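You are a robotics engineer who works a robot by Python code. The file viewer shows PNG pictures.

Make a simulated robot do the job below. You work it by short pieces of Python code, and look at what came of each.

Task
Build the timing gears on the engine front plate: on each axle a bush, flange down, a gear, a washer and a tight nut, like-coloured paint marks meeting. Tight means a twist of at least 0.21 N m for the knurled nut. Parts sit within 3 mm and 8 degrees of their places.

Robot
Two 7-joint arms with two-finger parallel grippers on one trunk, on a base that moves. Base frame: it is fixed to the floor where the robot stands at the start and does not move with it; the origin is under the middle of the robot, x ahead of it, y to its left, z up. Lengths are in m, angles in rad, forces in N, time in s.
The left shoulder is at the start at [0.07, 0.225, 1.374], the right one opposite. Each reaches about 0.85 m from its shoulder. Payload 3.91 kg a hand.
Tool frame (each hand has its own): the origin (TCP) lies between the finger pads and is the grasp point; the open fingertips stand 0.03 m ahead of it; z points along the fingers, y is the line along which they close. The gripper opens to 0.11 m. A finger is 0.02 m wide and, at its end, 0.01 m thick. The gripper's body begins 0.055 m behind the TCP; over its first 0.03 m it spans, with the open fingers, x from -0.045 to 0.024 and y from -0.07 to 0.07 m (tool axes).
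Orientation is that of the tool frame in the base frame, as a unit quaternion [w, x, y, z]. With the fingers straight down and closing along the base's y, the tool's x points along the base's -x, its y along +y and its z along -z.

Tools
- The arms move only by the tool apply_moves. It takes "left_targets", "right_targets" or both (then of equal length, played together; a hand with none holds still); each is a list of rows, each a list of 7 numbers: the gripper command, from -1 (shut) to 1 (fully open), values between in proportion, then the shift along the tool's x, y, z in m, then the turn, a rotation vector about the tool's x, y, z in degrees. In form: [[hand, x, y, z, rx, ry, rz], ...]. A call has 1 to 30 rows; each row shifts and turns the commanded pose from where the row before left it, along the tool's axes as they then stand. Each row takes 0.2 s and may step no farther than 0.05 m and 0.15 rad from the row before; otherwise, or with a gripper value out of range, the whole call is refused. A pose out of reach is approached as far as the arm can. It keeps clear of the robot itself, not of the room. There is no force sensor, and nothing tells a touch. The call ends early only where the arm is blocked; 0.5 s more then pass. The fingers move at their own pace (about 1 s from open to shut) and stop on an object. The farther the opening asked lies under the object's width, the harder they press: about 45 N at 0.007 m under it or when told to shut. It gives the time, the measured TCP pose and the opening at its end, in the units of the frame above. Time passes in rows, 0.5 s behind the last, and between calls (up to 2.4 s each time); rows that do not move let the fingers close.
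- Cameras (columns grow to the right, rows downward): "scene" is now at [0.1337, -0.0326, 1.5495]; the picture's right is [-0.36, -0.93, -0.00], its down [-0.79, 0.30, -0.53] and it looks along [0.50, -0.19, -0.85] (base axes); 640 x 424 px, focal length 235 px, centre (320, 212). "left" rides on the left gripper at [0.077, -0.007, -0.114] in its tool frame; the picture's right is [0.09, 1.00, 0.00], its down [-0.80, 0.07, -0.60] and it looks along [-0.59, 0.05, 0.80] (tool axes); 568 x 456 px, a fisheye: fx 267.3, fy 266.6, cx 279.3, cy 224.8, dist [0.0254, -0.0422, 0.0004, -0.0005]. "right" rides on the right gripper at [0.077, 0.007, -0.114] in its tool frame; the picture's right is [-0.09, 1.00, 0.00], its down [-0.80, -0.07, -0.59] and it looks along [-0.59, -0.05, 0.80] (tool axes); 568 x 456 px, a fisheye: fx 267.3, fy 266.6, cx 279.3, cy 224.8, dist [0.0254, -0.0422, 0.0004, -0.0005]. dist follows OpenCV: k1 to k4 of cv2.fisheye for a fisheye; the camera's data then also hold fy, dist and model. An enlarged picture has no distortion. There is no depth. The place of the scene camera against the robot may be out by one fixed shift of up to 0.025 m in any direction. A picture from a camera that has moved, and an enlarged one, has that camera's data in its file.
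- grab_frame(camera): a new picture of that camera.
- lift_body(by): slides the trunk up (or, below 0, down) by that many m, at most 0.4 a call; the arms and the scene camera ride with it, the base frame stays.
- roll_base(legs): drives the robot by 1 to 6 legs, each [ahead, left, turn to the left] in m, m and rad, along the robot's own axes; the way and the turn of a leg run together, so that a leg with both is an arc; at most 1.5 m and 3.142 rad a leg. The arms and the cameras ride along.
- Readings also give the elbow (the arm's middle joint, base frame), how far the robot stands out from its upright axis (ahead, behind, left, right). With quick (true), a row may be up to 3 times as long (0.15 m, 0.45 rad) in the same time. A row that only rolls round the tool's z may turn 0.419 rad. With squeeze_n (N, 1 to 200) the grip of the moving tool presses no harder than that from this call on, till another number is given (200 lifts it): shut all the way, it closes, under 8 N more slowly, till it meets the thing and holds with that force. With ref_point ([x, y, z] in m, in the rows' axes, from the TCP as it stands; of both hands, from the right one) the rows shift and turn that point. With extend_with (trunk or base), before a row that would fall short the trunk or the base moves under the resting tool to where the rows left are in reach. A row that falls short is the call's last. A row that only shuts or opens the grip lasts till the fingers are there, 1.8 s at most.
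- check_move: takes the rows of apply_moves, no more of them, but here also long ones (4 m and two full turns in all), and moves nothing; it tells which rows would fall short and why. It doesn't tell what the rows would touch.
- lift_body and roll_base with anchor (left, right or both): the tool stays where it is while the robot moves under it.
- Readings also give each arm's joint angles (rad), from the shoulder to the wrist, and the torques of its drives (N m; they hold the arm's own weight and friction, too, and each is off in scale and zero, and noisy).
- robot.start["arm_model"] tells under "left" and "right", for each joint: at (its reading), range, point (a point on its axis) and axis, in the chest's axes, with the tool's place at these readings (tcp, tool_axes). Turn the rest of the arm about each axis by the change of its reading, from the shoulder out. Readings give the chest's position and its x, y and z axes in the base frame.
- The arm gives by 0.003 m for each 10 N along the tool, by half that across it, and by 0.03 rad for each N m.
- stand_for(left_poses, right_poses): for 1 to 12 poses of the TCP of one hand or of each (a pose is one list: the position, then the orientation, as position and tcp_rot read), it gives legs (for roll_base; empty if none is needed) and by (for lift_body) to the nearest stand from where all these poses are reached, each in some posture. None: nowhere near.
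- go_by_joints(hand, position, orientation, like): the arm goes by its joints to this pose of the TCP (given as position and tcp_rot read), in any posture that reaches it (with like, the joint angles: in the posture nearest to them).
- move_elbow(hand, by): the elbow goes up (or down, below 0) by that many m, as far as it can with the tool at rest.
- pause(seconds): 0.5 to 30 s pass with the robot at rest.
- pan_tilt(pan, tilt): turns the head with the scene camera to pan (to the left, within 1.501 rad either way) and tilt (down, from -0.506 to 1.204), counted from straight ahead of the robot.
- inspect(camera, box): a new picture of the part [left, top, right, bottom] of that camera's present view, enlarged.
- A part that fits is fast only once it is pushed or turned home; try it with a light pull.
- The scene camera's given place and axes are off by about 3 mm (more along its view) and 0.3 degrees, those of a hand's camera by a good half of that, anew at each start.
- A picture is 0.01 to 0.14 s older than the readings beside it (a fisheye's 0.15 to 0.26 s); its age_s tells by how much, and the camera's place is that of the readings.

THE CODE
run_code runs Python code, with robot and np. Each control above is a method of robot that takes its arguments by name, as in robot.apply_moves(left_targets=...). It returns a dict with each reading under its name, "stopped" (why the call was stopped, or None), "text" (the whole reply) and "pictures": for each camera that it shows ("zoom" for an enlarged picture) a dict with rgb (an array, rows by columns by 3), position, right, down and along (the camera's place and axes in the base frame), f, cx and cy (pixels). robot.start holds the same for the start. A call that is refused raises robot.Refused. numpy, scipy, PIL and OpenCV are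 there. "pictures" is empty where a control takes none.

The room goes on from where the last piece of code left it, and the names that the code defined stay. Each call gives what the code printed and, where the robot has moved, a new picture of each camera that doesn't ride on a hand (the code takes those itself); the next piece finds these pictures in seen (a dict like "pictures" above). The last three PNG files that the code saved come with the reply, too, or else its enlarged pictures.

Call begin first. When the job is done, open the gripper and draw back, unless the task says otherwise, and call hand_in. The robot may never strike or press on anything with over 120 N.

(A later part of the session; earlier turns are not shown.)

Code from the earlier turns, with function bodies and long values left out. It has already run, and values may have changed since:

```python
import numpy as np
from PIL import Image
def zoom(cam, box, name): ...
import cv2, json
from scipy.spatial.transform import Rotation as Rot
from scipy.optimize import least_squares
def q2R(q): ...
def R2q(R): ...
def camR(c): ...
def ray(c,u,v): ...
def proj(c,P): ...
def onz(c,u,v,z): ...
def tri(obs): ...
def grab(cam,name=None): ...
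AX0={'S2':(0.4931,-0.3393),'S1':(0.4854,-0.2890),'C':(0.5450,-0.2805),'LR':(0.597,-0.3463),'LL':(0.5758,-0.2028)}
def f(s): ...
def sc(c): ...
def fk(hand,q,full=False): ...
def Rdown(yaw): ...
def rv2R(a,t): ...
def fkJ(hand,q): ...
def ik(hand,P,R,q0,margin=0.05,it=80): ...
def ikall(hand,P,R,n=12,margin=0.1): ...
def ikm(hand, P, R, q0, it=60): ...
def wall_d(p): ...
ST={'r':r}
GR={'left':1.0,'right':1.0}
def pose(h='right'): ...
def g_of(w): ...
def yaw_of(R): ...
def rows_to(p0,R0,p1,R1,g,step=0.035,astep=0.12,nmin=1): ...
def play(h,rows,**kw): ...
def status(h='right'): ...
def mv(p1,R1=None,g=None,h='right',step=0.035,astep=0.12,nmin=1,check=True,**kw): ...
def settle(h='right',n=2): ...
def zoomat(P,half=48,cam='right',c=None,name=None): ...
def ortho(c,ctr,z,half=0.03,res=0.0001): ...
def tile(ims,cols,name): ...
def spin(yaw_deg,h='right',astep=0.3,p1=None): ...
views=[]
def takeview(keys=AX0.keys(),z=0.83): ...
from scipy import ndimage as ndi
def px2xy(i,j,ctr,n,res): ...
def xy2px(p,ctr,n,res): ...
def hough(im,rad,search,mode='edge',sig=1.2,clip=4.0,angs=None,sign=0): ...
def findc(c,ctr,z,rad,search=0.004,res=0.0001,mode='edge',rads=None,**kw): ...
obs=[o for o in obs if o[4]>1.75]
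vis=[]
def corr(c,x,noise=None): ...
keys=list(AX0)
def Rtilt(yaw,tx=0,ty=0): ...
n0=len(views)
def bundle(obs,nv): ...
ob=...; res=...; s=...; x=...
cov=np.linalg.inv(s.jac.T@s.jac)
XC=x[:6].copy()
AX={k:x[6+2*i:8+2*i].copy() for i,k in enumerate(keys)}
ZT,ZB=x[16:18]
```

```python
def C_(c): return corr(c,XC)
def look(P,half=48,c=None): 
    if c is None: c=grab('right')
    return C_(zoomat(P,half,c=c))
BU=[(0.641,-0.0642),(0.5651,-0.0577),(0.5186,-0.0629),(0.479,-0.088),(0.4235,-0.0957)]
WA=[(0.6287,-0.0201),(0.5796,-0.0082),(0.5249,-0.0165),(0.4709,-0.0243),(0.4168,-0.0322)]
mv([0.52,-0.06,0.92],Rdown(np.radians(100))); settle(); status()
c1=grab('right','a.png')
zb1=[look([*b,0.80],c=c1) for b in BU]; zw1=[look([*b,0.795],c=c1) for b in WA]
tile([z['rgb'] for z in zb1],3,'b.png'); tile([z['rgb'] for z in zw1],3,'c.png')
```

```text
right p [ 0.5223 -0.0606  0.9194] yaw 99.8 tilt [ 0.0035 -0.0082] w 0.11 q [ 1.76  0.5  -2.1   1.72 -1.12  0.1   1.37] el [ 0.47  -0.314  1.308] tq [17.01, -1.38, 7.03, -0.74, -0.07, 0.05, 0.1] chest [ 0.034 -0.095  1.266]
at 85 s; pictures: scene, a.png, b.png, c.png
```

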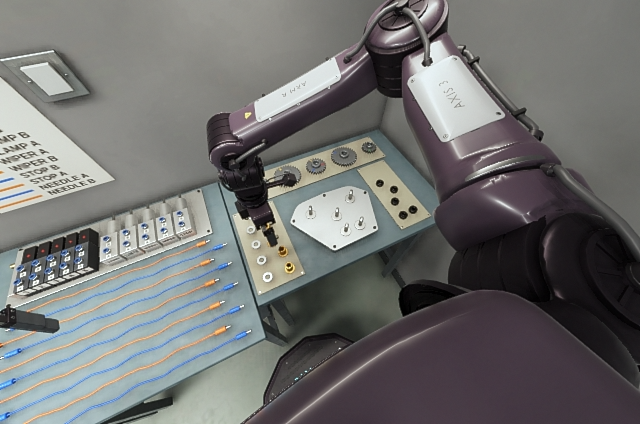

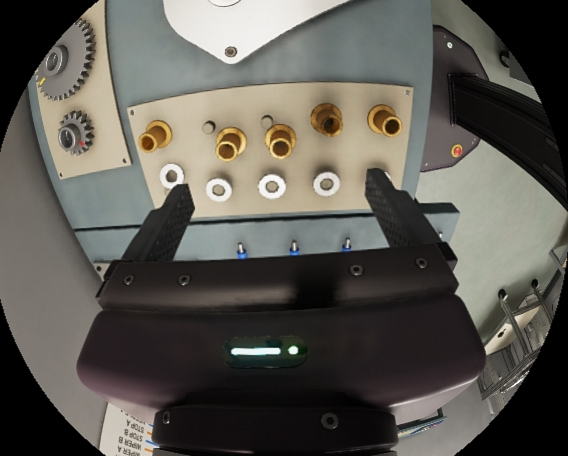

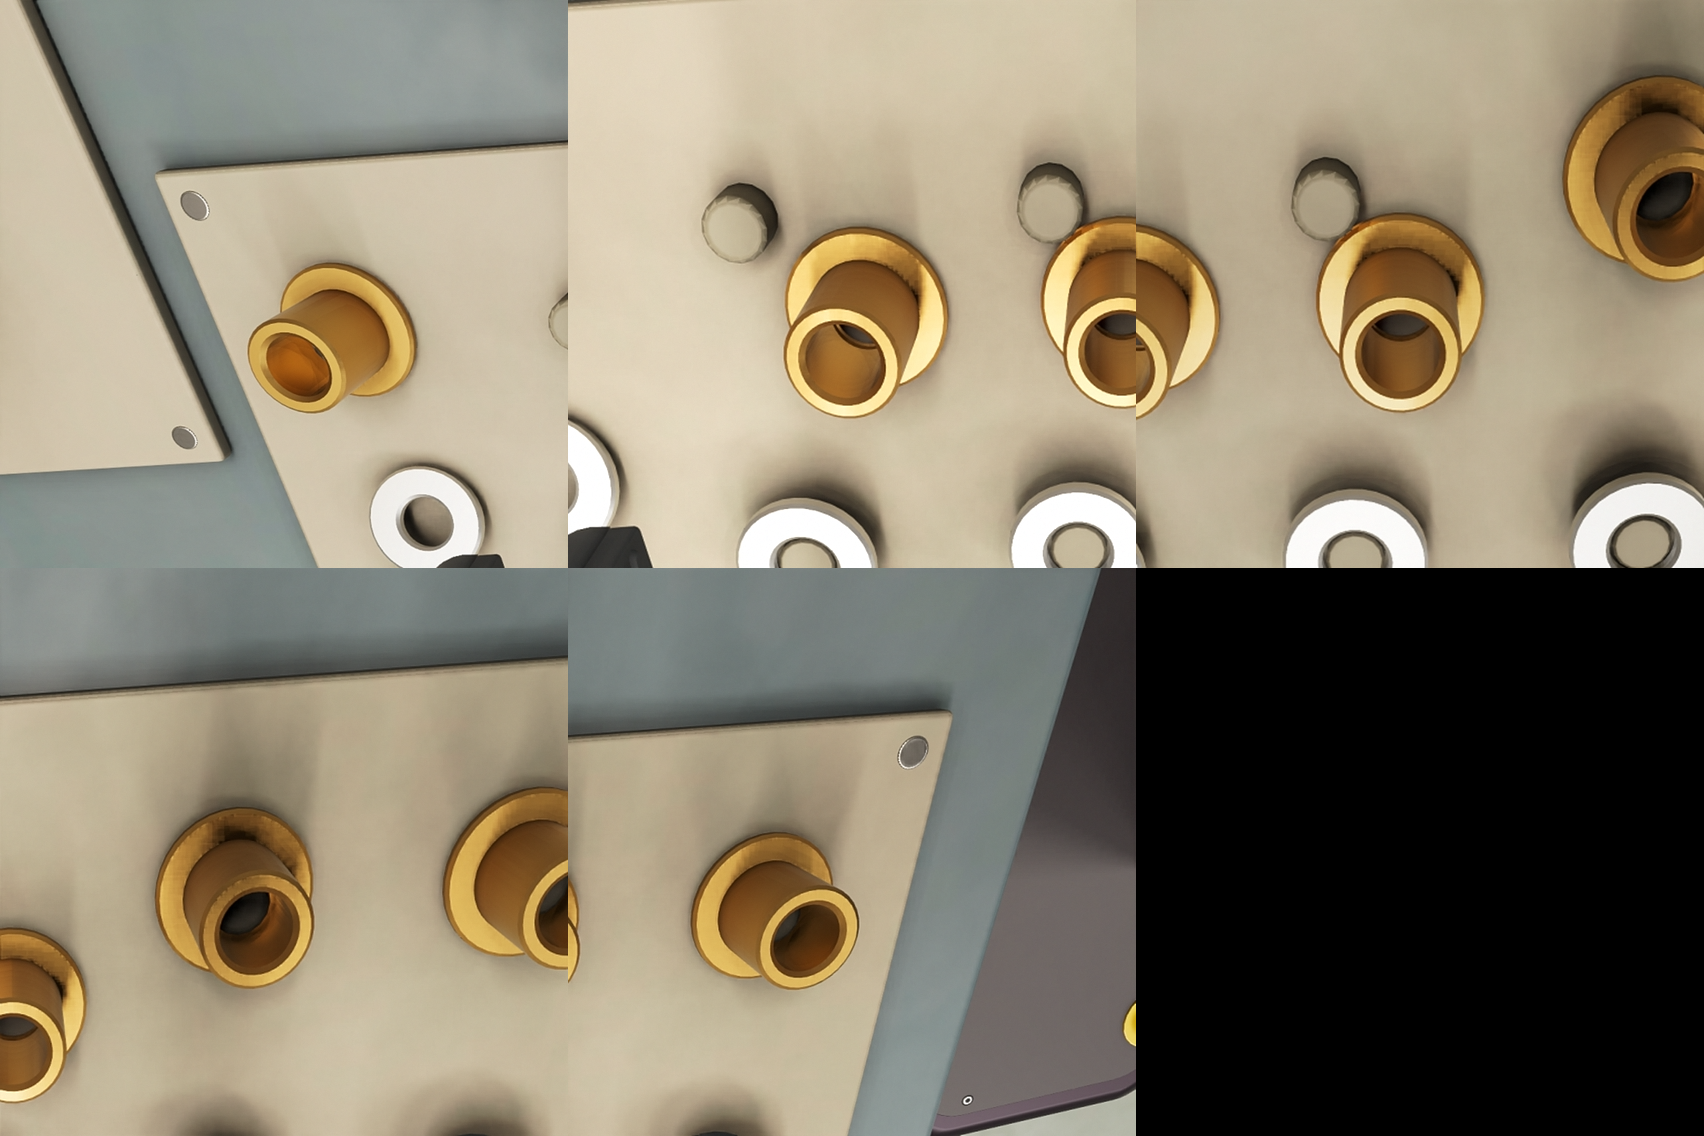

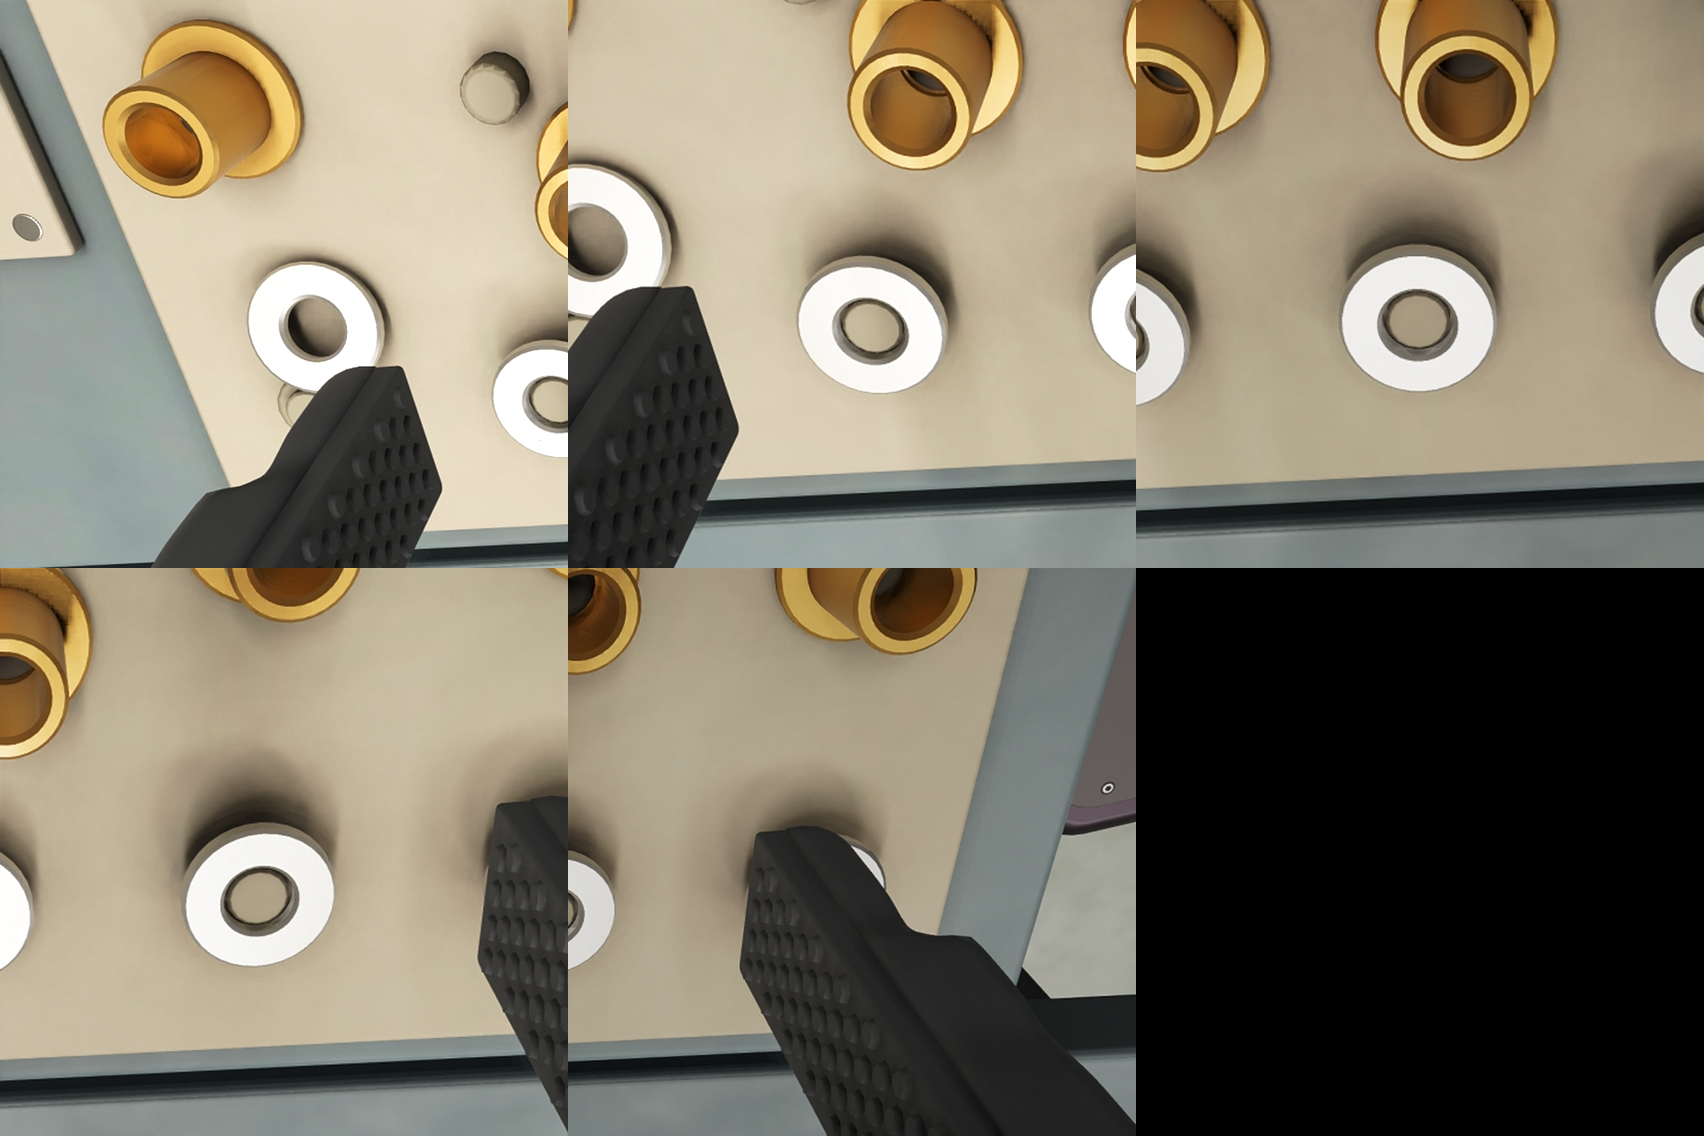

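```python
spin(280); mv([0.55,-0.06,0.91],Rdown(np.radians(280))); settle(); status()
c2=grab('right','a.png')
zb2=[look([*b,0.80],c=c2) for b in BU]; zw2=[look([*b,0.795],c=c2) for b in WA]
tile([z['rgb'] for z in zb2],3,'b.png'); tile([z['rgb'] for z in zw2],3,'c.png')
```

```text
right p [ 0.5482 -0.0595  0.9108] yaw -80.0 tilt [ 0.0043 -0.001 ] w 0.11 q [ 1.8   0.44 -2.22  1.61 -1.01  0.17 -1.81] el [ 0.469 -0.303  1.321] tq [17.67, -0.42, 6.76, -0.65, 0.04, -0.06, 0.16] chest [ 0.035 -0.095  1.271]
at 89 s; pictures: scene, a.png, b.png, c.png
```

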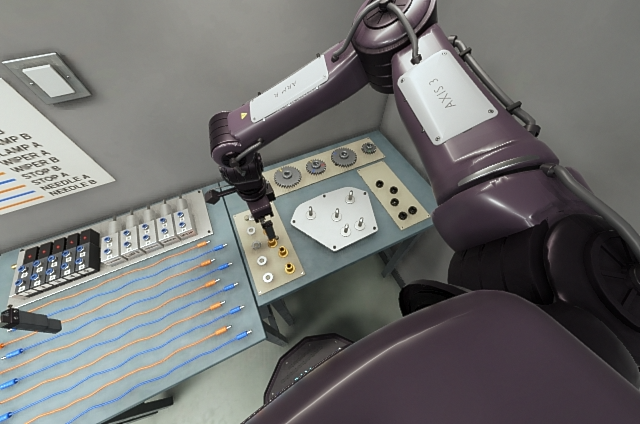

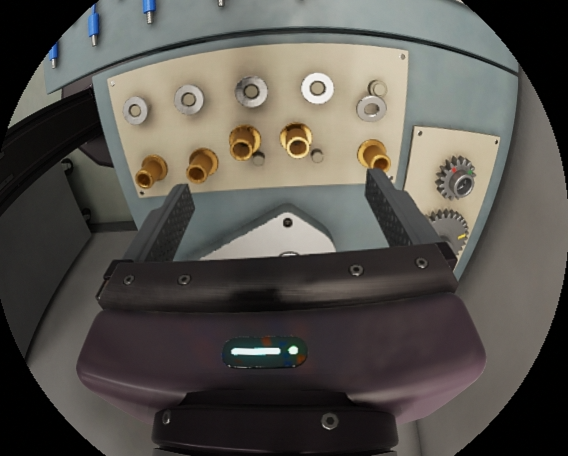

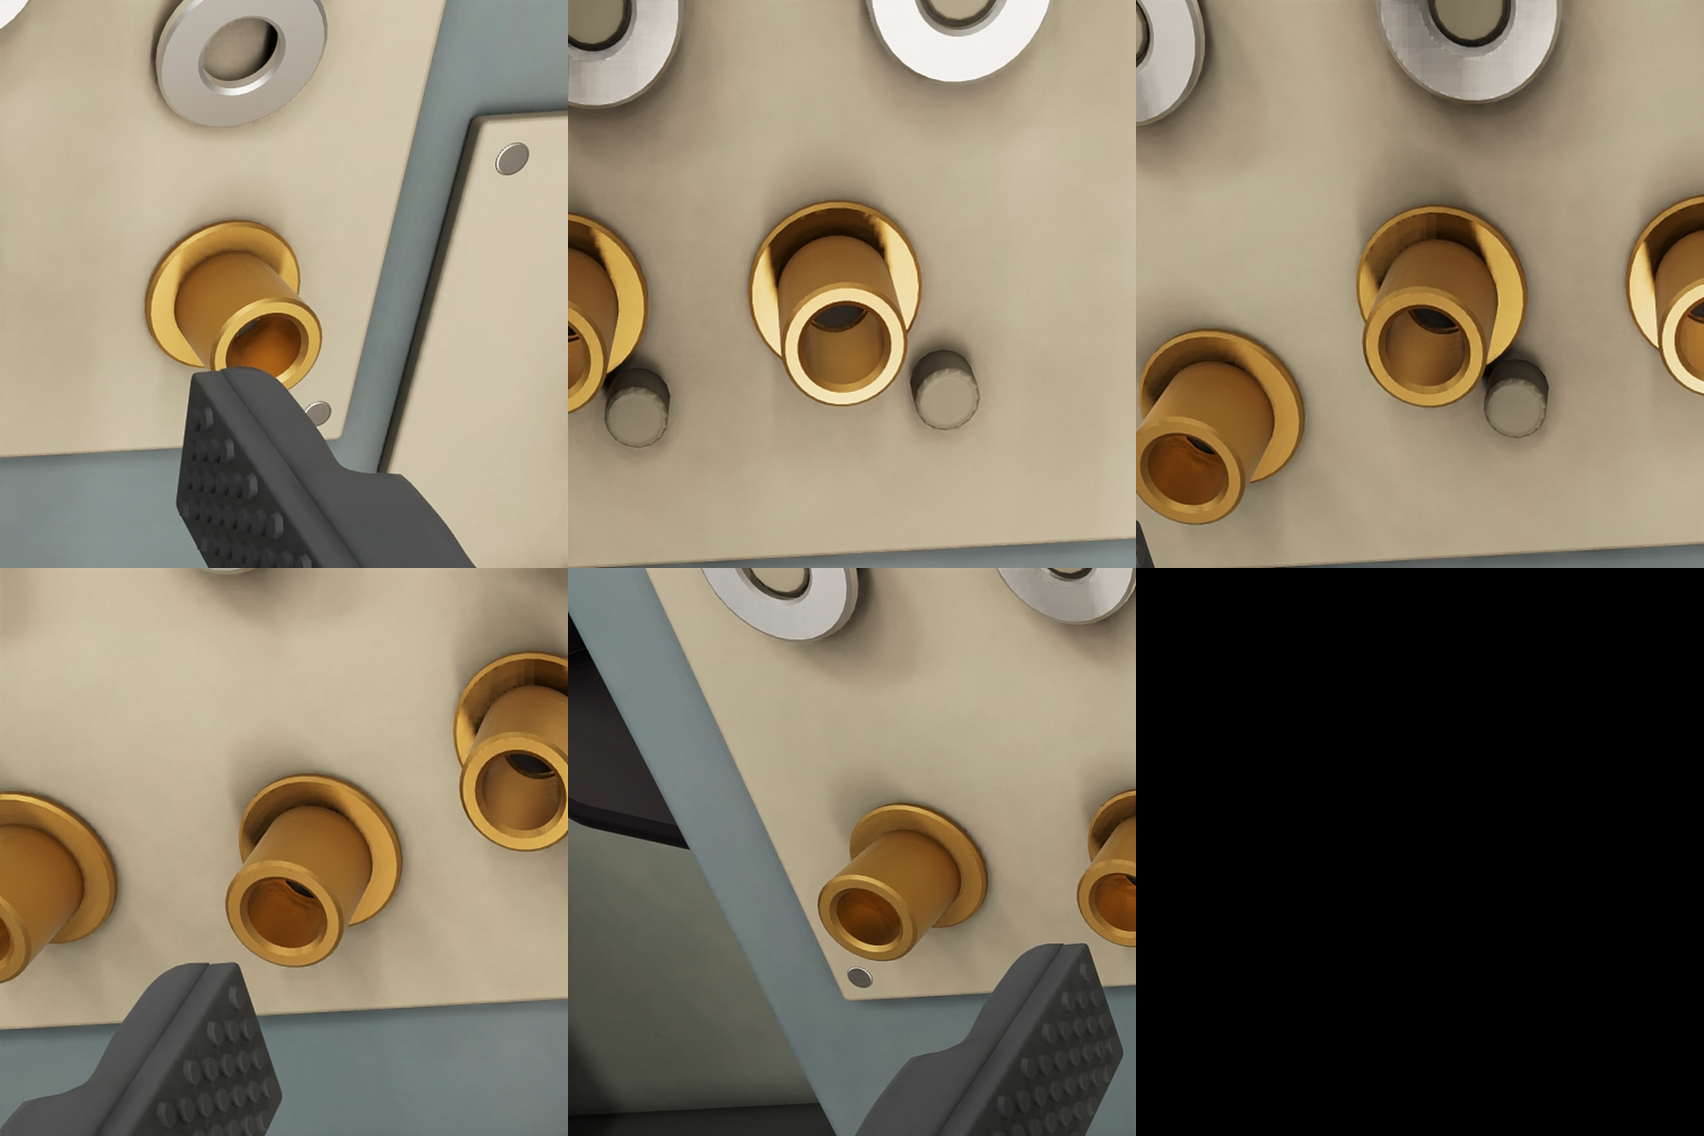

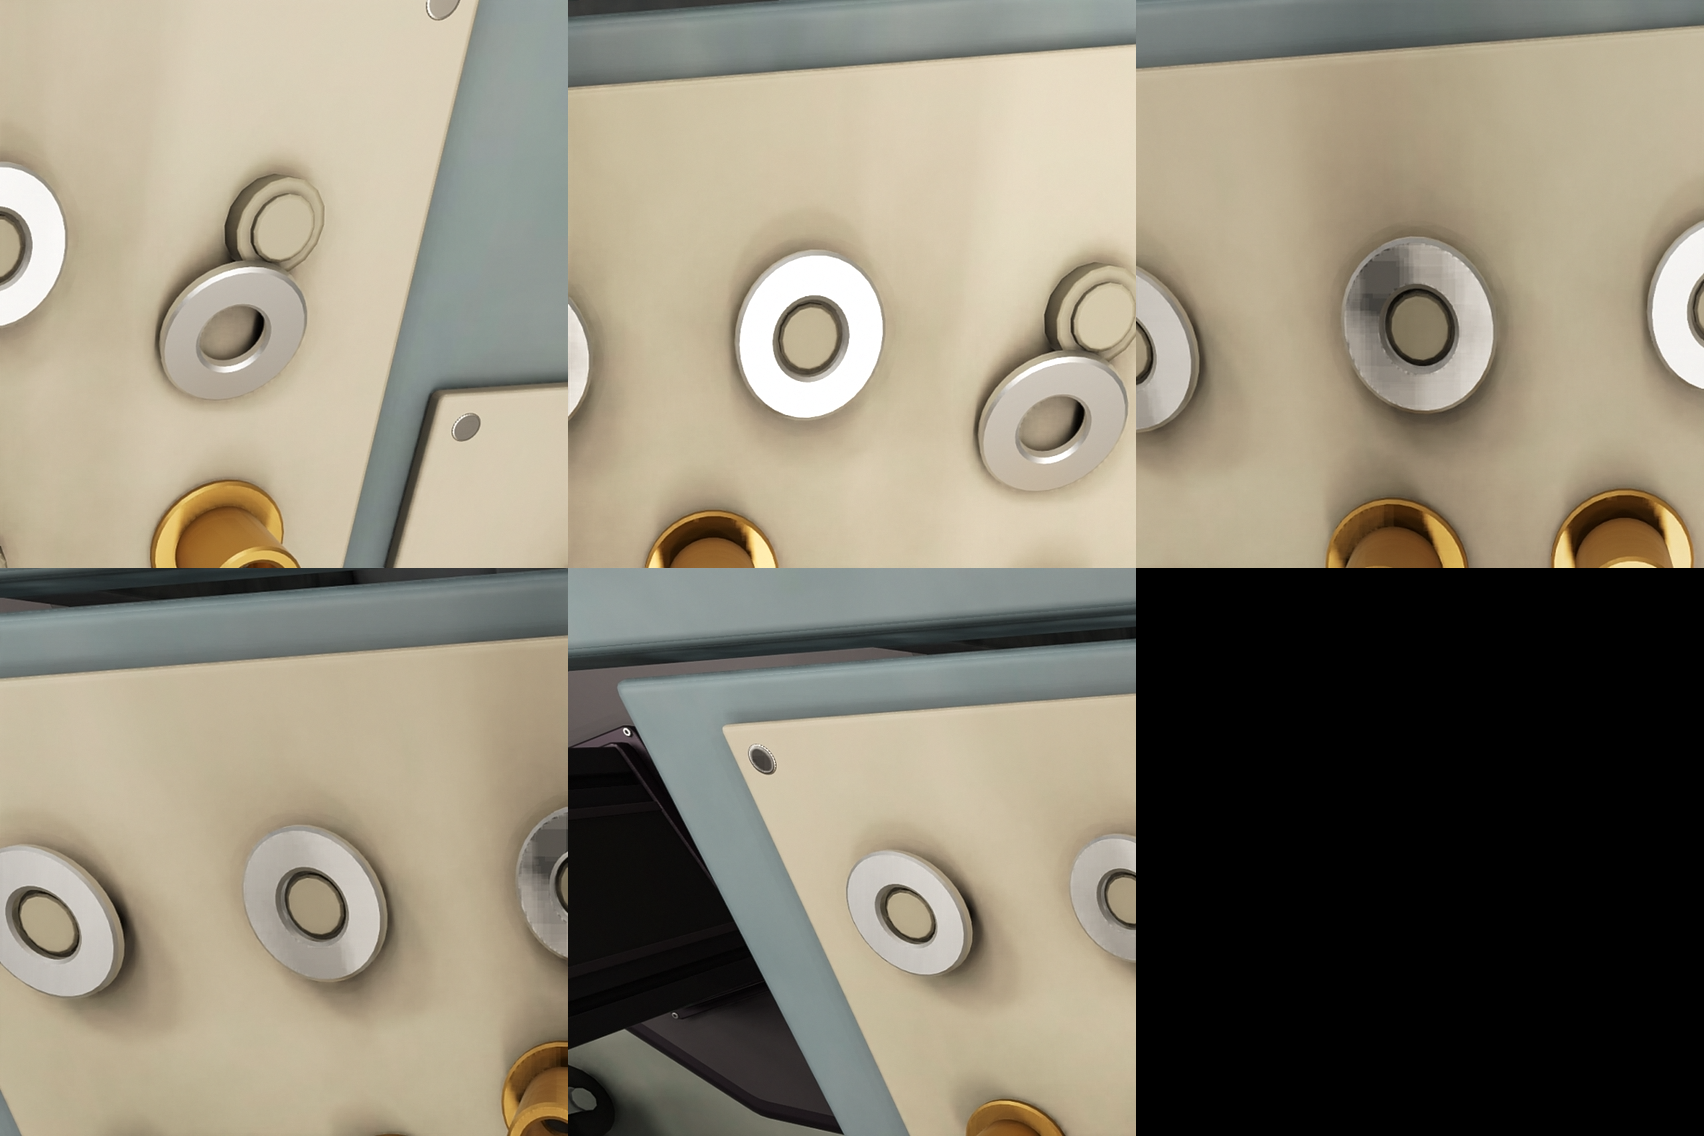

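```python
def tp(i): return (i%3*568,i//3*568)
def T2(z1,p1,z2,p2,i1,i2=None):
    i2=i1 if i2 is None else i2
    return tri([(z1[i1],p1[0]-tp(i1)[0],p1[1]-tp(i1)[1]),(z2[i2],p2[0]-tp(i2)[0],p2[1]-tp(i2)[1])])
bt1=[(297,366),(841,362),(1399,354),(258,931),(809,935)]; bt2=[(265,348),(844,346),(1423,349),(284,913),(867,917)]
BT=[]
for i in range(5):
    P,e=T2(zb1,bt1[i],zb2,bt2[i],i); print('bush top',i,P,e); BT.append(P)
print('flange1',T2(zb1,(867,308),zb2,(836,285),1))
print('tray rivet',tri([(zb1[0],195,206),(zb2[0],317,413)]),tri([(zb1[4],913-568,752-568),(zb2[4],859-568,977-568)]))
print('peg top',T2(zb1,(734,229),zb2,(947,398),1))
for i,(a,b) in enumerate([((314,327),(235,333)),((872,329),(810,334)),((1418,324),(1420,323)),((259,900),(312,902))]):
    print('washer',i,T2(zw1,a,zw2,b,i))
tile([ortho(z,BT[i],BT[1][2],0.02) for zz in (zb1,zb2) for i,z in enumerate(zz)][:4]+[ortho(zb1[1],BT[1],0.789,0.02),ortho(zb2[1],BT[1],0.789,0.02),ortho(zw2[1],WA[1],0.796,0.02),ortho(zw2[2],WA[2],0.796,0.02)],4,'a.png')
```

```text
bush top 0 [ 0.6409 -0.0627  0.8164] [0.0006 0.0006]
bush top 1 [ 0.5662 -0.0559  0.817 ] [0.0005 0.0005]
bush top 2 [ 0.5197 -0.0616  0.8171] [0.0005 0.0005]
bush top 3 [ 0.4795 -0.086   0.8162] [0.0001 0.0001]
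bush top 4 [ 0.425  -0.0945  0.8147] [0.0002 0.0002]
flange1 (array([ 0.5664, -0.0557,  0.7882]), array([0.0004, 0.0004]))
tray rivet (array([ 0.6691, -0.0864,  0.7891]), array([0.0005, 0.0005])) (array([ 0.4043, -0.1252,  0.7882]), array([0.0003, 0.0003]))
peg top (array([ 0.5872, -0.0705,  0.7975]), array([0.0005, 0.0005]))
washer 0 (array([ 0.6293, -0.0182,  0.795 ]), array([0.0004, 0.0004]))
washer 1 (array([ 0.5779, -0.0066,  0.7991]), array([0.0004, 0.0004]))
washer 2 (array([ 0.5242, -0.0142,  0.7991]), array([0.0002, 0.0002]))
washer 3 (array([ 0.4702, -0.0221,  0.799 ]), array([0.0002, 0.0002]))
at 89 s; pictures: a.png
```

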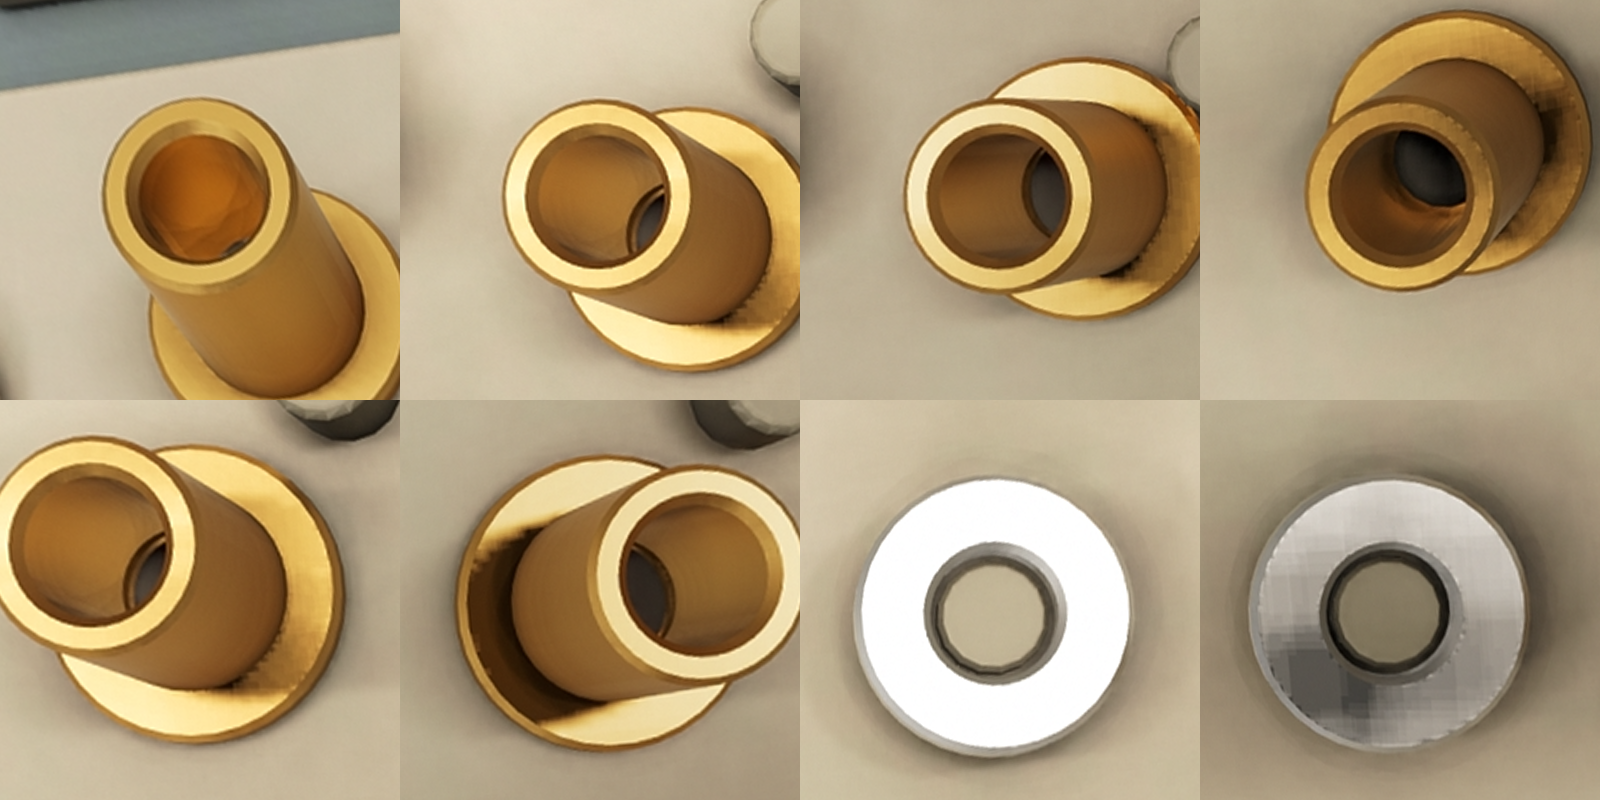

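```python
# camera extrinsics as given (tool frame)
Es=[];ts=[]
for v in views:
    p,R=v['tcp']; Es.append(R.T@camR(v['c'])); ts.append(R.T@(v['c']['position']-p))
EXT_R=Rot.from_matrix(Es).mean().as_matrix(); EXT_t=np.mean(ts,0); print(EXT_t,np.std(ts,0))
def tool_from(c):
    R=camR(c)@EXT_R.T; return np.array(c['position'])-R@EXT_t, R
FEAT={}
for k in AX:
    FEAT[k+'t']=dict(P=np.r_[AX[k],ZT],r=0.004,mode='edge',clip=2.0,thr=1.9,res=0.0001,sd=0.0001)
    FEAT[k+'b']=dict(P=np.r_[AX[k],ZB],r=0.0167,mode='ridge',clip=6.0,thr=1.8,res=0.00015,sd=0.0002)
def shifted(c,n,piv):
    d=dict(c); Rn=Rot.from_rotvec(n[:3]).as_matrix(); R=Rn@camR(c)
    d['position']=piv+Rn@(np.array(c['position'])-piv)+n[3:]; d['right'],d['down'],d['along']=R.T; return d
def localize(names=None,verbose=True,c=None):
    if c is None: c=grab('right')
    p,R=tool_from(c); cc=C_(c); ob=[]; zs={}; vis=[]
    for nme in (names or FEAT):
        F=FEAT[nme]; u,v=proj(cc,F['P'])[0]
        if not(10<u<558 and 8<v<255) or np.hypot(u-279,v-225)>265: continue
        key=nme[:-1] if nme[-1] in 'tb' else nme
        z=zs.get(key)
        if z is not None:
            uu=proj(z,F['P'])[0]; mg=F['r']*z['f']/0.2+20
            if not (mg<uu[0]<568-mg and mg<uu[1]<568-mg): z=None
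        if z is None: z=zs[key]=look(F['P']-[0,0,0.012 if nme[-1]=='t' else 0],c=c)
        Q,s_,rr,im=findc(z,F['P'],F['P'][2],F['r'],search=0.0028,res=F['res'],mode=F['mode'],clip=F['clip'],sign=F.get('sign',0))
        if s_>F['thr']: ob.append((nme,z,proj(z,Q)[0],F)); vis.append(im)
    def f(n):
        o=[(onz(shifted(z,n,p),*uv,F['P'][2])-F['P'])[:2]/F['sd'] for _,z,uv,F in ob]
        return np.r_[np.arcsinh(np.ravel(o)/1.5)*1.5,n[:3]/0.0008,n[3:]/0.0006]
    s=least_squares(f,np.zeros(6),x_scale=1e-3); n=s.x
    if verbose: print('  loc',[(o[0],round(float(e),1)) for o,e in zip(ob,np.linalg.norm(s.fun[:2*len(ob)].reshape(-1,2),axis=1))],'d',(n*1000).round(2))
    return dict(p=p+n[3:],R=Rot.from_rotvec(n[:3]).as_matrix()@R,n=n,piv=p,c=c,k=len(ob),vis=vis)
def rel(dp=(0,0,0),Rt=None,R=None,g=None,step=0.02,nmin=1,hold=1,astep=0.12,**kw):
    """relative move in base axes; Rt: wanted orientation"""
    if R is None: R=pose()[1]
    if g is not None: GR['right']=g
    rows=rows_to(np.zeros(3),R,np.array(dp,float),R if Rt is None else Rt,GR['right'],step,astep,nmin)+[[GR['right'],0,0,0,0,0,0]]*hold
    return play('right',rows,**kw)
def grip(w=None,n=2,**kw):
    GR['right']=-1.0 if w is None else g_of(w)
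    ok=play('right',[[GR['right'],0,0,0,0,0,0]]*n,**kw); return ST['r']['right_gripper_width']
spin(45); mv([BT[4][0],BT[4][1],0.865],Rdown(np.radians(10)),g=g_of(0.045)); settle(); status()
c=grab('right','a.png'); z=look([*BT[4][:2],0.81],c=c)
Image.fromarray(z['rgb']).save('b.png')
for rr in (0.0074,0.0092,0.0097):
    P,s_,r_,im=findc(z,BT[4],0.817,rr,rads=np.arange(rr-0.0003,rr+0.00031,0.0001)); print(P,s_,r_)
Image.fromarray(im).save('c.png')
```

```text
[ 0.0777  0.0065 -0.1143] [0.0009 0.001  0.0006]
right p [ 0.4267 -0.0954  0.865 ] yaw 9.9 tilt [-0.0043  0.0036] w 0.0454 q [ 1.41  0.68 -1.87  1.96 -1.24 -0.27  3.01] el [ 0.461 -0.368  1.222] tq [14.15, -0.11, 6.68, 2.4, 0.04, 0.04, 0.07] chest [ 0.034 -0.097  1.268]
[ 0.422  -0.0945  0.817 ] 2.1846468639129744 0.007200000000000001
[ 0.422  -0.0945  0.817 ] 2.6520756885573054 0.009099999999999999
[ 0.4216 -0.0945  0.817 ] 2.4330519733332627 0.009699999999999999
at 94 s; pictures: scene, a.png, b.png, c.png
```

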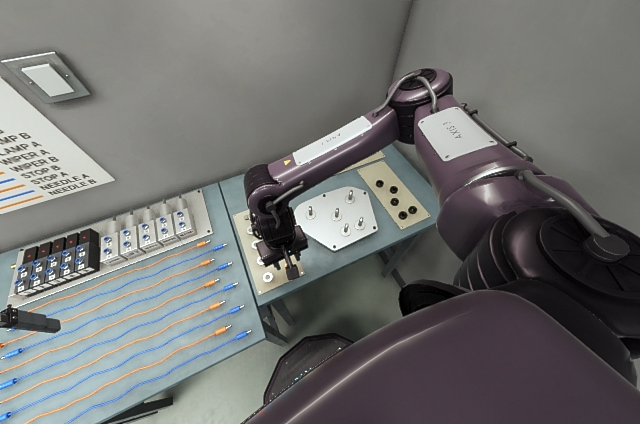

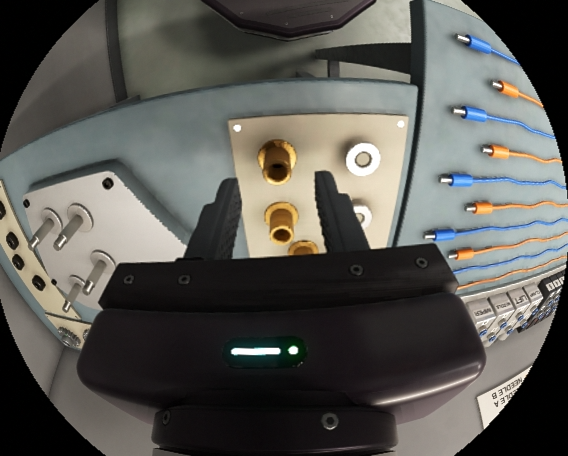

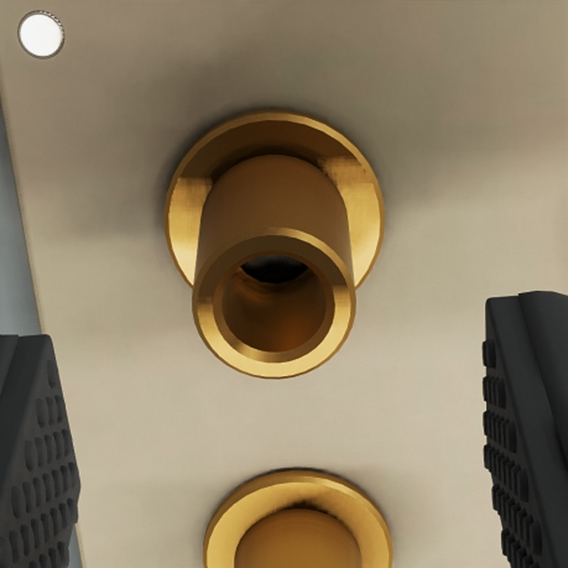

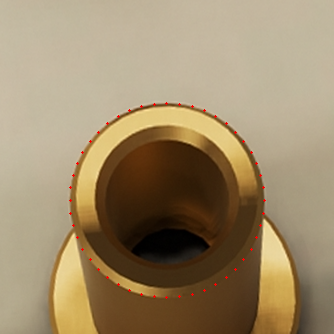

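```python
def hough(im,rads,search,mode='edge',sig=1.2,clip=4.0,angs=None,sign=0):
    g=im.astype(np.float32); g=g.mean(2) if g.ndim==3 else g
    n=g.shape[0]; c0=(n-1)/2; rads=np.atleast_1d(rads)
    th=np.linspace(0,2*np.pi,120,endpoint=False) if angs is None else angs
    rad=np.repeat(rads,len(th)); sg=np.repeat(np.broadcast_to(sign,rads.shape),len(th)); th=np.tile(th,len(rads))
    ci,cj=np.cos(th),np.sin(th)
    if mode=='edge':
        gi=ndi.gaussian_filter(g,sig,order=(1,0)); gj=ndi.gaussian_filter(g,sig,order=(0,1))
    else:
        L=ndi.gaussian_filter(g,sig)-ndi.gaussian_filter(g,sig*3)
    def score(I,J):
        ii=I[:,None]+rad*ci; jj=J[:,None]+rad*cj
        if mode=='edge':
            a=ndi.map_coordinates(gi,[ii,jj],order=1); b=ndi.map_coordinates(gj,[ii,jj],order=1)
            rr=a*ci+b*cj; tt=np.abs(-a*cj+b*ci)
            v=np.where(sg==0,np.abs(rr),sg*rr)-tt
        else: v=-ndi.map_coordinates(L,[ii,jj],order=1)
        return np.arcsinh(np.maximum(v,0)/clip*2).mean(1)
    t=np.arange(-search,search+.1,1.5); I,J=[a.ravel()+c0 for a in np.meshgrid(t,t,indexing='ij')]
    s=score(I,J); k=s.argmax(); t=np.arange(-1.4,1.41,0.2)
    I,J=[a.ravel() for a in np.meshgrid(I[k]+t,J[k]+t,indexing='ij')]; s=score(I,J); k=s.argmax()
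    return I[k],J[k],s[k]
def findc(c,ctr,z,rad,search=0.004,res=0.0001,mode='edge',scales=(1,),**kw):
    rad=np.atleast_1d(rad); half=rad.max()+search+0.003
    im=ortho(c,ctr,z,half,res); n=im.shape[0]; best=None
    for sc_ in scales:
        i,j,s=hough(im,rad*sc_/res,search/res,mode,**kw)
        if best is None or s>best[2]: best=(i,j,s,sc_)
    i,j,s,sc_=best; vis=im.copy()
    for rr in rad*sc_:
      for a in np.linspace(0,2*np.pi,36,endpoint=False):
        cv2.circle(vis,(int(round(j+rr/res*np.sin(a))),int(round(i+rr/res*np.cos(a)))),1,(255,0,0),-1)
    return np.r_[px2xy(i,j,ctr,n,res),z],s,sc_,vis
BR=[0.0072,0.0091]; SC=np.arange(0.97,1.031,0.01)
P1,s1,k1,im1=findc(z,BT[4],0.817,BR,scales=SC); zA1=z
spin(190); mv([0.423,-0.0945,0.865],Rdown(np.radians(190))); settle(); status()
z=look([0.423,-0.0945,0.81]); P2,s2,k2,im2=findc(z,BT[4],0.817,BR,scales=SC)
print(P1,s1,k1,P2,s2,k2); Pb,e=tri([(zA1,*proj(zA1,P1)[0]),(z,*proj(z,P2)[0])]); print(Pb,e)
tile([im1,im2],2,'a.png')
```

```text
right p [ 0.4242 -0.0933  0.8678] yaw -169.9 tilt [0.004  0.0004] w 0.0454 q [ 1.64  0.58 -2.14  2.   -1.05 -0.17 -0.04] el [ 0.468 -0.34   1.275] tq [14.04, -0.81, 6.21, 1.69, 0.04, -0.05, 0.13] chest [ 0.034 -0.097  1.269]
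[ 0.422  -0.0945  0.817 ] 2.4169555881511298 1.0 [ 0.4252 -0.0949  0.817 ] 2.3073950891650687 1.0
[ 0.4236 -0.0947  0.8136] [0.0004 0.0004]
at 98 s; pictures: scene, a.png
```

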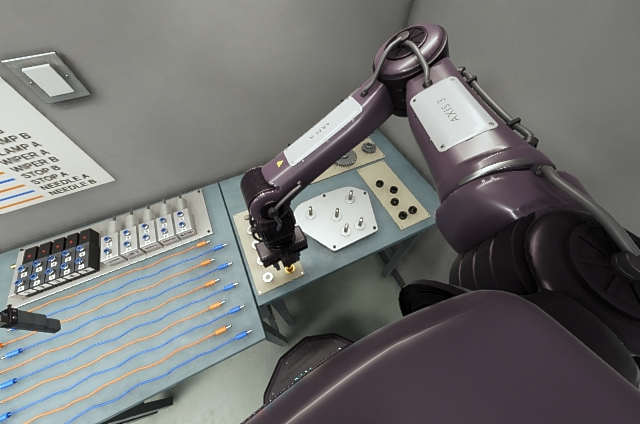

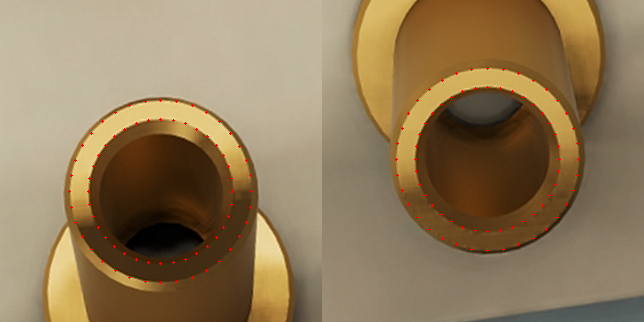

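```python
ZBU=0.815
def center_on(P,zt,R,meas,tol=0.0004,n=3):
    for i in range(n):
        c=grab('right'); p,Rn=tool_from(c); Q=meas(c)
        d=np.r_[Q[:2]-p[:2],zt-p[2]]
        print('  off',(d*1000).round(2))
        if np.linalg.norm(d[:2])<tol and abs(d[2])<0.001: break
        rel(d,R,Rn)
    return Q
def meas_bush(P):
    def m(c):
        z=look([*P[:2],0.81],c=c); Q,s_,k_,im=findc(z,P,ZBU,BR,scales=(1.01,)); ST['im']=im; return Q
    return m
R=Rdown(np.radians(190))
mv([0.4237,-0.0947,0.845],R,step=0.015); settle()
Q=center_on(Pb,0.830,R,meas_bush(Pb)); print(Q); status()
grab('right','a.png')
print(grip(None,3,squeeze_n=25)); settle(); status()
z=look([*Q[:2],0.805]); Image.fromarray(z['rgb']).save('b.png')
```

```text
off [  1.67   1.19 -14.46]
  off [-0.96 -0.01  1.05]
  off [-0.82 -0.19 -1.46]
[ 0.4223 -0.0941  0.815 ]
right p [ 0.4233 -0.0948  0.8302] yaw -170.1 tilt [-0.0023  0.0038] w 0.0454 q [ 1.55  0.55 -2.19  1.91 -0.97 -0.21 -0.09] el [ 0.471 -0.327  1.255] tq [14.09, -0.21, 6.0, 2.36, 0.11, -0.09, 0.15] chest [ 0.034 -0.097  1.271]
0.0188
right p [ 0.4237 -0.0943  0.8299] yaw -170.1 tilt [ 0.0043 -0.0036] w 0.0188 q [ 1.55  0.54 -2.19  1.91 -0.98 -0.22 -0.08] el [ 0.469 -0.325  1.251] tq [13.39, -0.55, 5.79, 2.39, 0.14, 0.13, 0.15] chest [ 0.034 -0.097  1.271]
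at 104 s; pictures: scene, a.png, b.png
```

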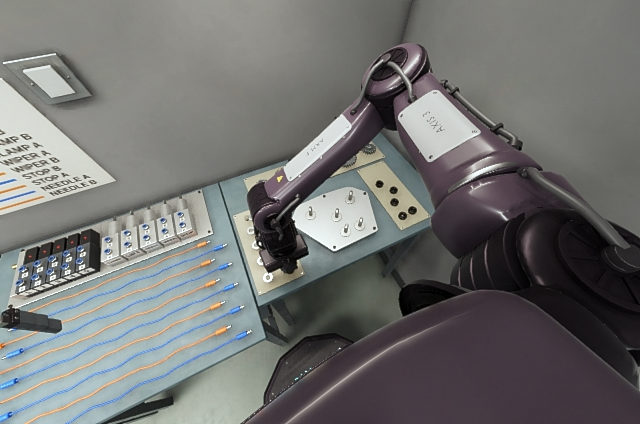

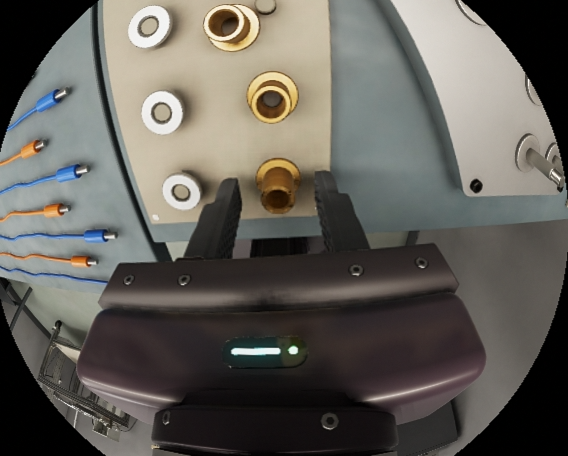

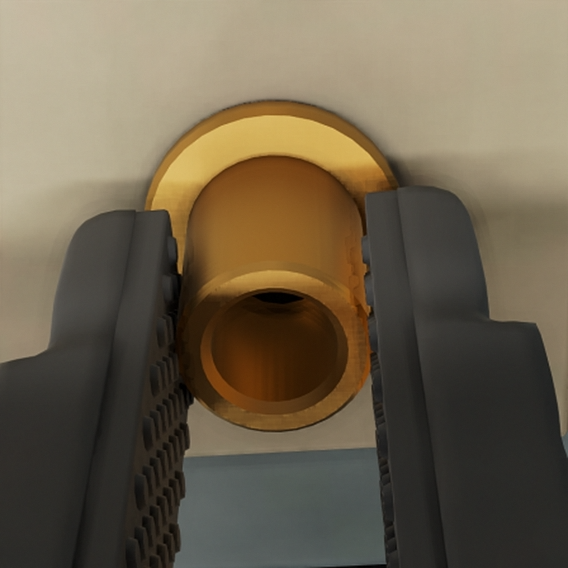

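```python
rel([0,0,0.03],R,step=0.01); mv([0.4237,-0.0947,0.905],R)
mv([*AX['LL'],0.905],R); settle(); status()
for i in range(4):
    L=localize(verbose=(i==0)); p,Rr=pose(); pc,Rc=tool_from(L['c'])
    print('read',p,'cam',pc,'loc',L['p'].round(5),'tilt read',Rr[:2,2],'cam',Rc[:2,2],'loc',L['R'][:2,2])
    ST['r']=robot.pause(seconds=0.5) if i%2==0 else robot.apply_moves(right_targets=[[-1,0,0,0,0,0,0]])
grab('right','a.png'); tile(L['vis'],5,'b.png')
print(np.degrees(Rot.from_matrix(np.array(Es)@EXT_R.T).as_rotvec()).std(0))
```

```text
right p [ 0.5749 -0.1999  0.9039] yaw -169.7 tilt [0.0018 0.0022] w 0.0188 q [ 1.78  0.87 -2.18  1.71 -1.1   0.06 -0.59] el [ 0.438 -0.424  1.297] tq [15.5, -1.85, 7.2, -0.02, 0.07, -0.04, 0.13] chest [ 0.035 -0.097  1.266]
  loc [('Ct', 0.3), ('Cb', 0.8), ('LRt', 0.5), ('LRb', 0.6), ('LLb', 1.6)] d [-0.04 -0.19  0.44  0.8  -0.19  0.38]
read [ 0.5749 -0.1999  0.9039] cam [ 0.5741 -0.2014  0.9041] loc [ 0.5749 -0.2016  0.9045] tilt read [0.0018 0.0022] cam [0.0039 0.0017] loc [0.0041 0.0017]
read [ 0.5749 -0.1999  0.9039] cam [ 0.5741 -0.2014  0.9041] loc [ 0.5748 -0.2017  0.9045] tilt read [0.0018 0.0022] cam [0.0039 0.0017] loc [0.004  0.0017]
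read [ 0.5749 -0.1999  0.9039] cam [ 0.5741 -0.2015  0.9041] loc [ 0.5748 -0.2017  0.9045] tilt read [0.0018 0.0022] cam [0.004  0.0017] loc [0.0042 0.0017]
read [ 0.5749 -0.1999  0.9039] cam [ 0.5741 -0.2015  0.9041] loc [ 0.5748 -0.2017  0.9045] tilt read [0.0018 0.0022] cam [0.004  0.0017] loc [0.0042 0.0017]
[0.0762 0.0693 0.0772]
at 111 s; pictures: scene, a.png, b.png
```

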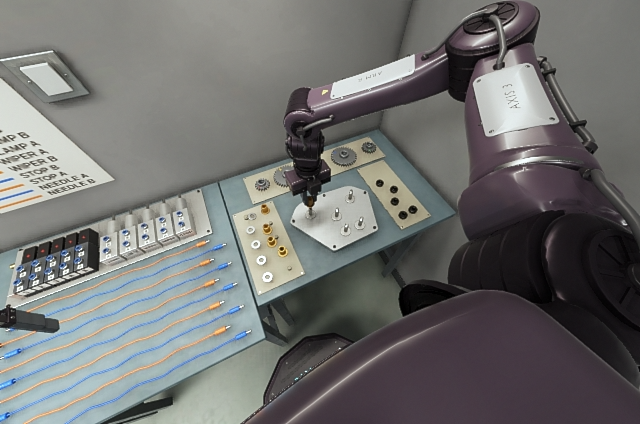

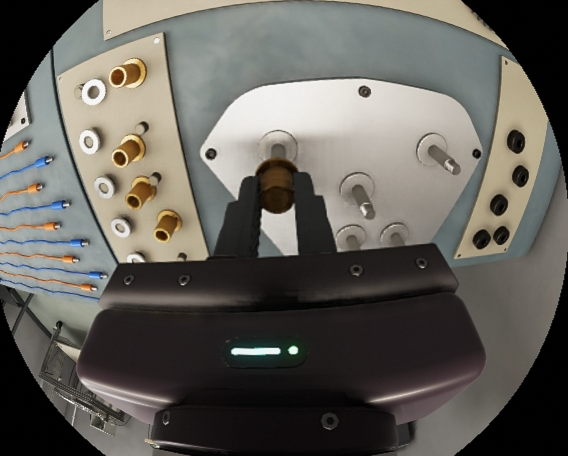

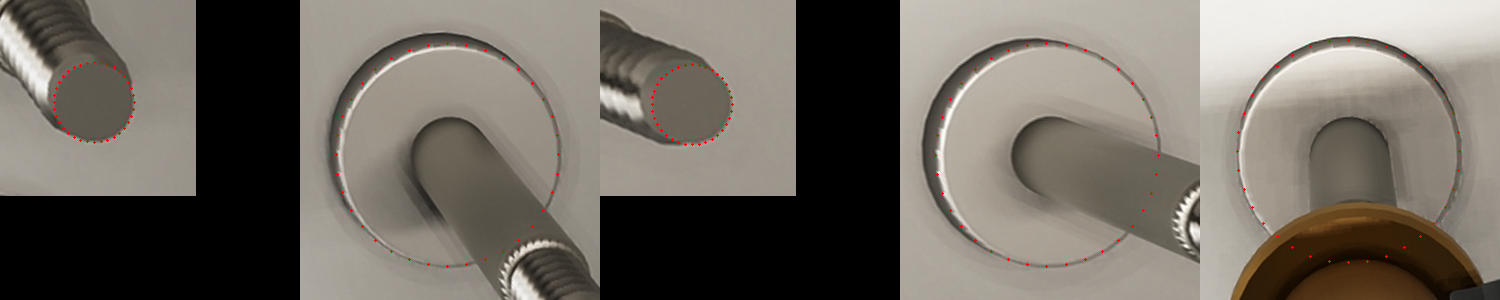

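```python
R0=Rdown(0)
def handcam(z,c):
    """zoom z (corrected) expressed in a frame with the TCP at the origin and the tool at Rdown(0)"""
    p,R=tool_from(c); d=dict(z); M=R0@R.T
    d['position']=M@(z['position']-p); d['right'],d['down'],d['along']=(M@camR(z)).T; return d
def inhand(dz,rads,half=48,ctr=(0,0),c=None,**kw):
    if c is None: c=grab('right')
    p,R=tool_from(c); z=look(p+R@[0,0,dz],half,c=c); hz=handcam(z,c)
    Q,s_,k_,im=findc(hz,ctr,-dz,rads,**kw)
    return R0.T@Q,s_,k_,im,hz      # tool coordinates
Qh,s_,k_,im,hz=inhand(0.015,BR,scales=np.arange(0.98,1.04,0.005)); print(Qh*1000,s_,k_)
Qf,s2,k2,im2=findc(hz,(0,0),-0.0405,[0.0144],scales=np.arange(0.96,1.06,0.01),angs=np.linspace(np.pi*1.5+0.3,np.pi*2.5-0.3,60)); print(R0.T@Qf*1000,s2,k2)
tile([im,im2,hz['rgb']],3,'a.png')
```

```text
[ 0.8  -0.03 15.  ] 1.4340190678779188 1.025
[ 2.19 -0.11 40.5 ] 2.4225134685769207 1.01
at 111 s; pictures: a.png
```

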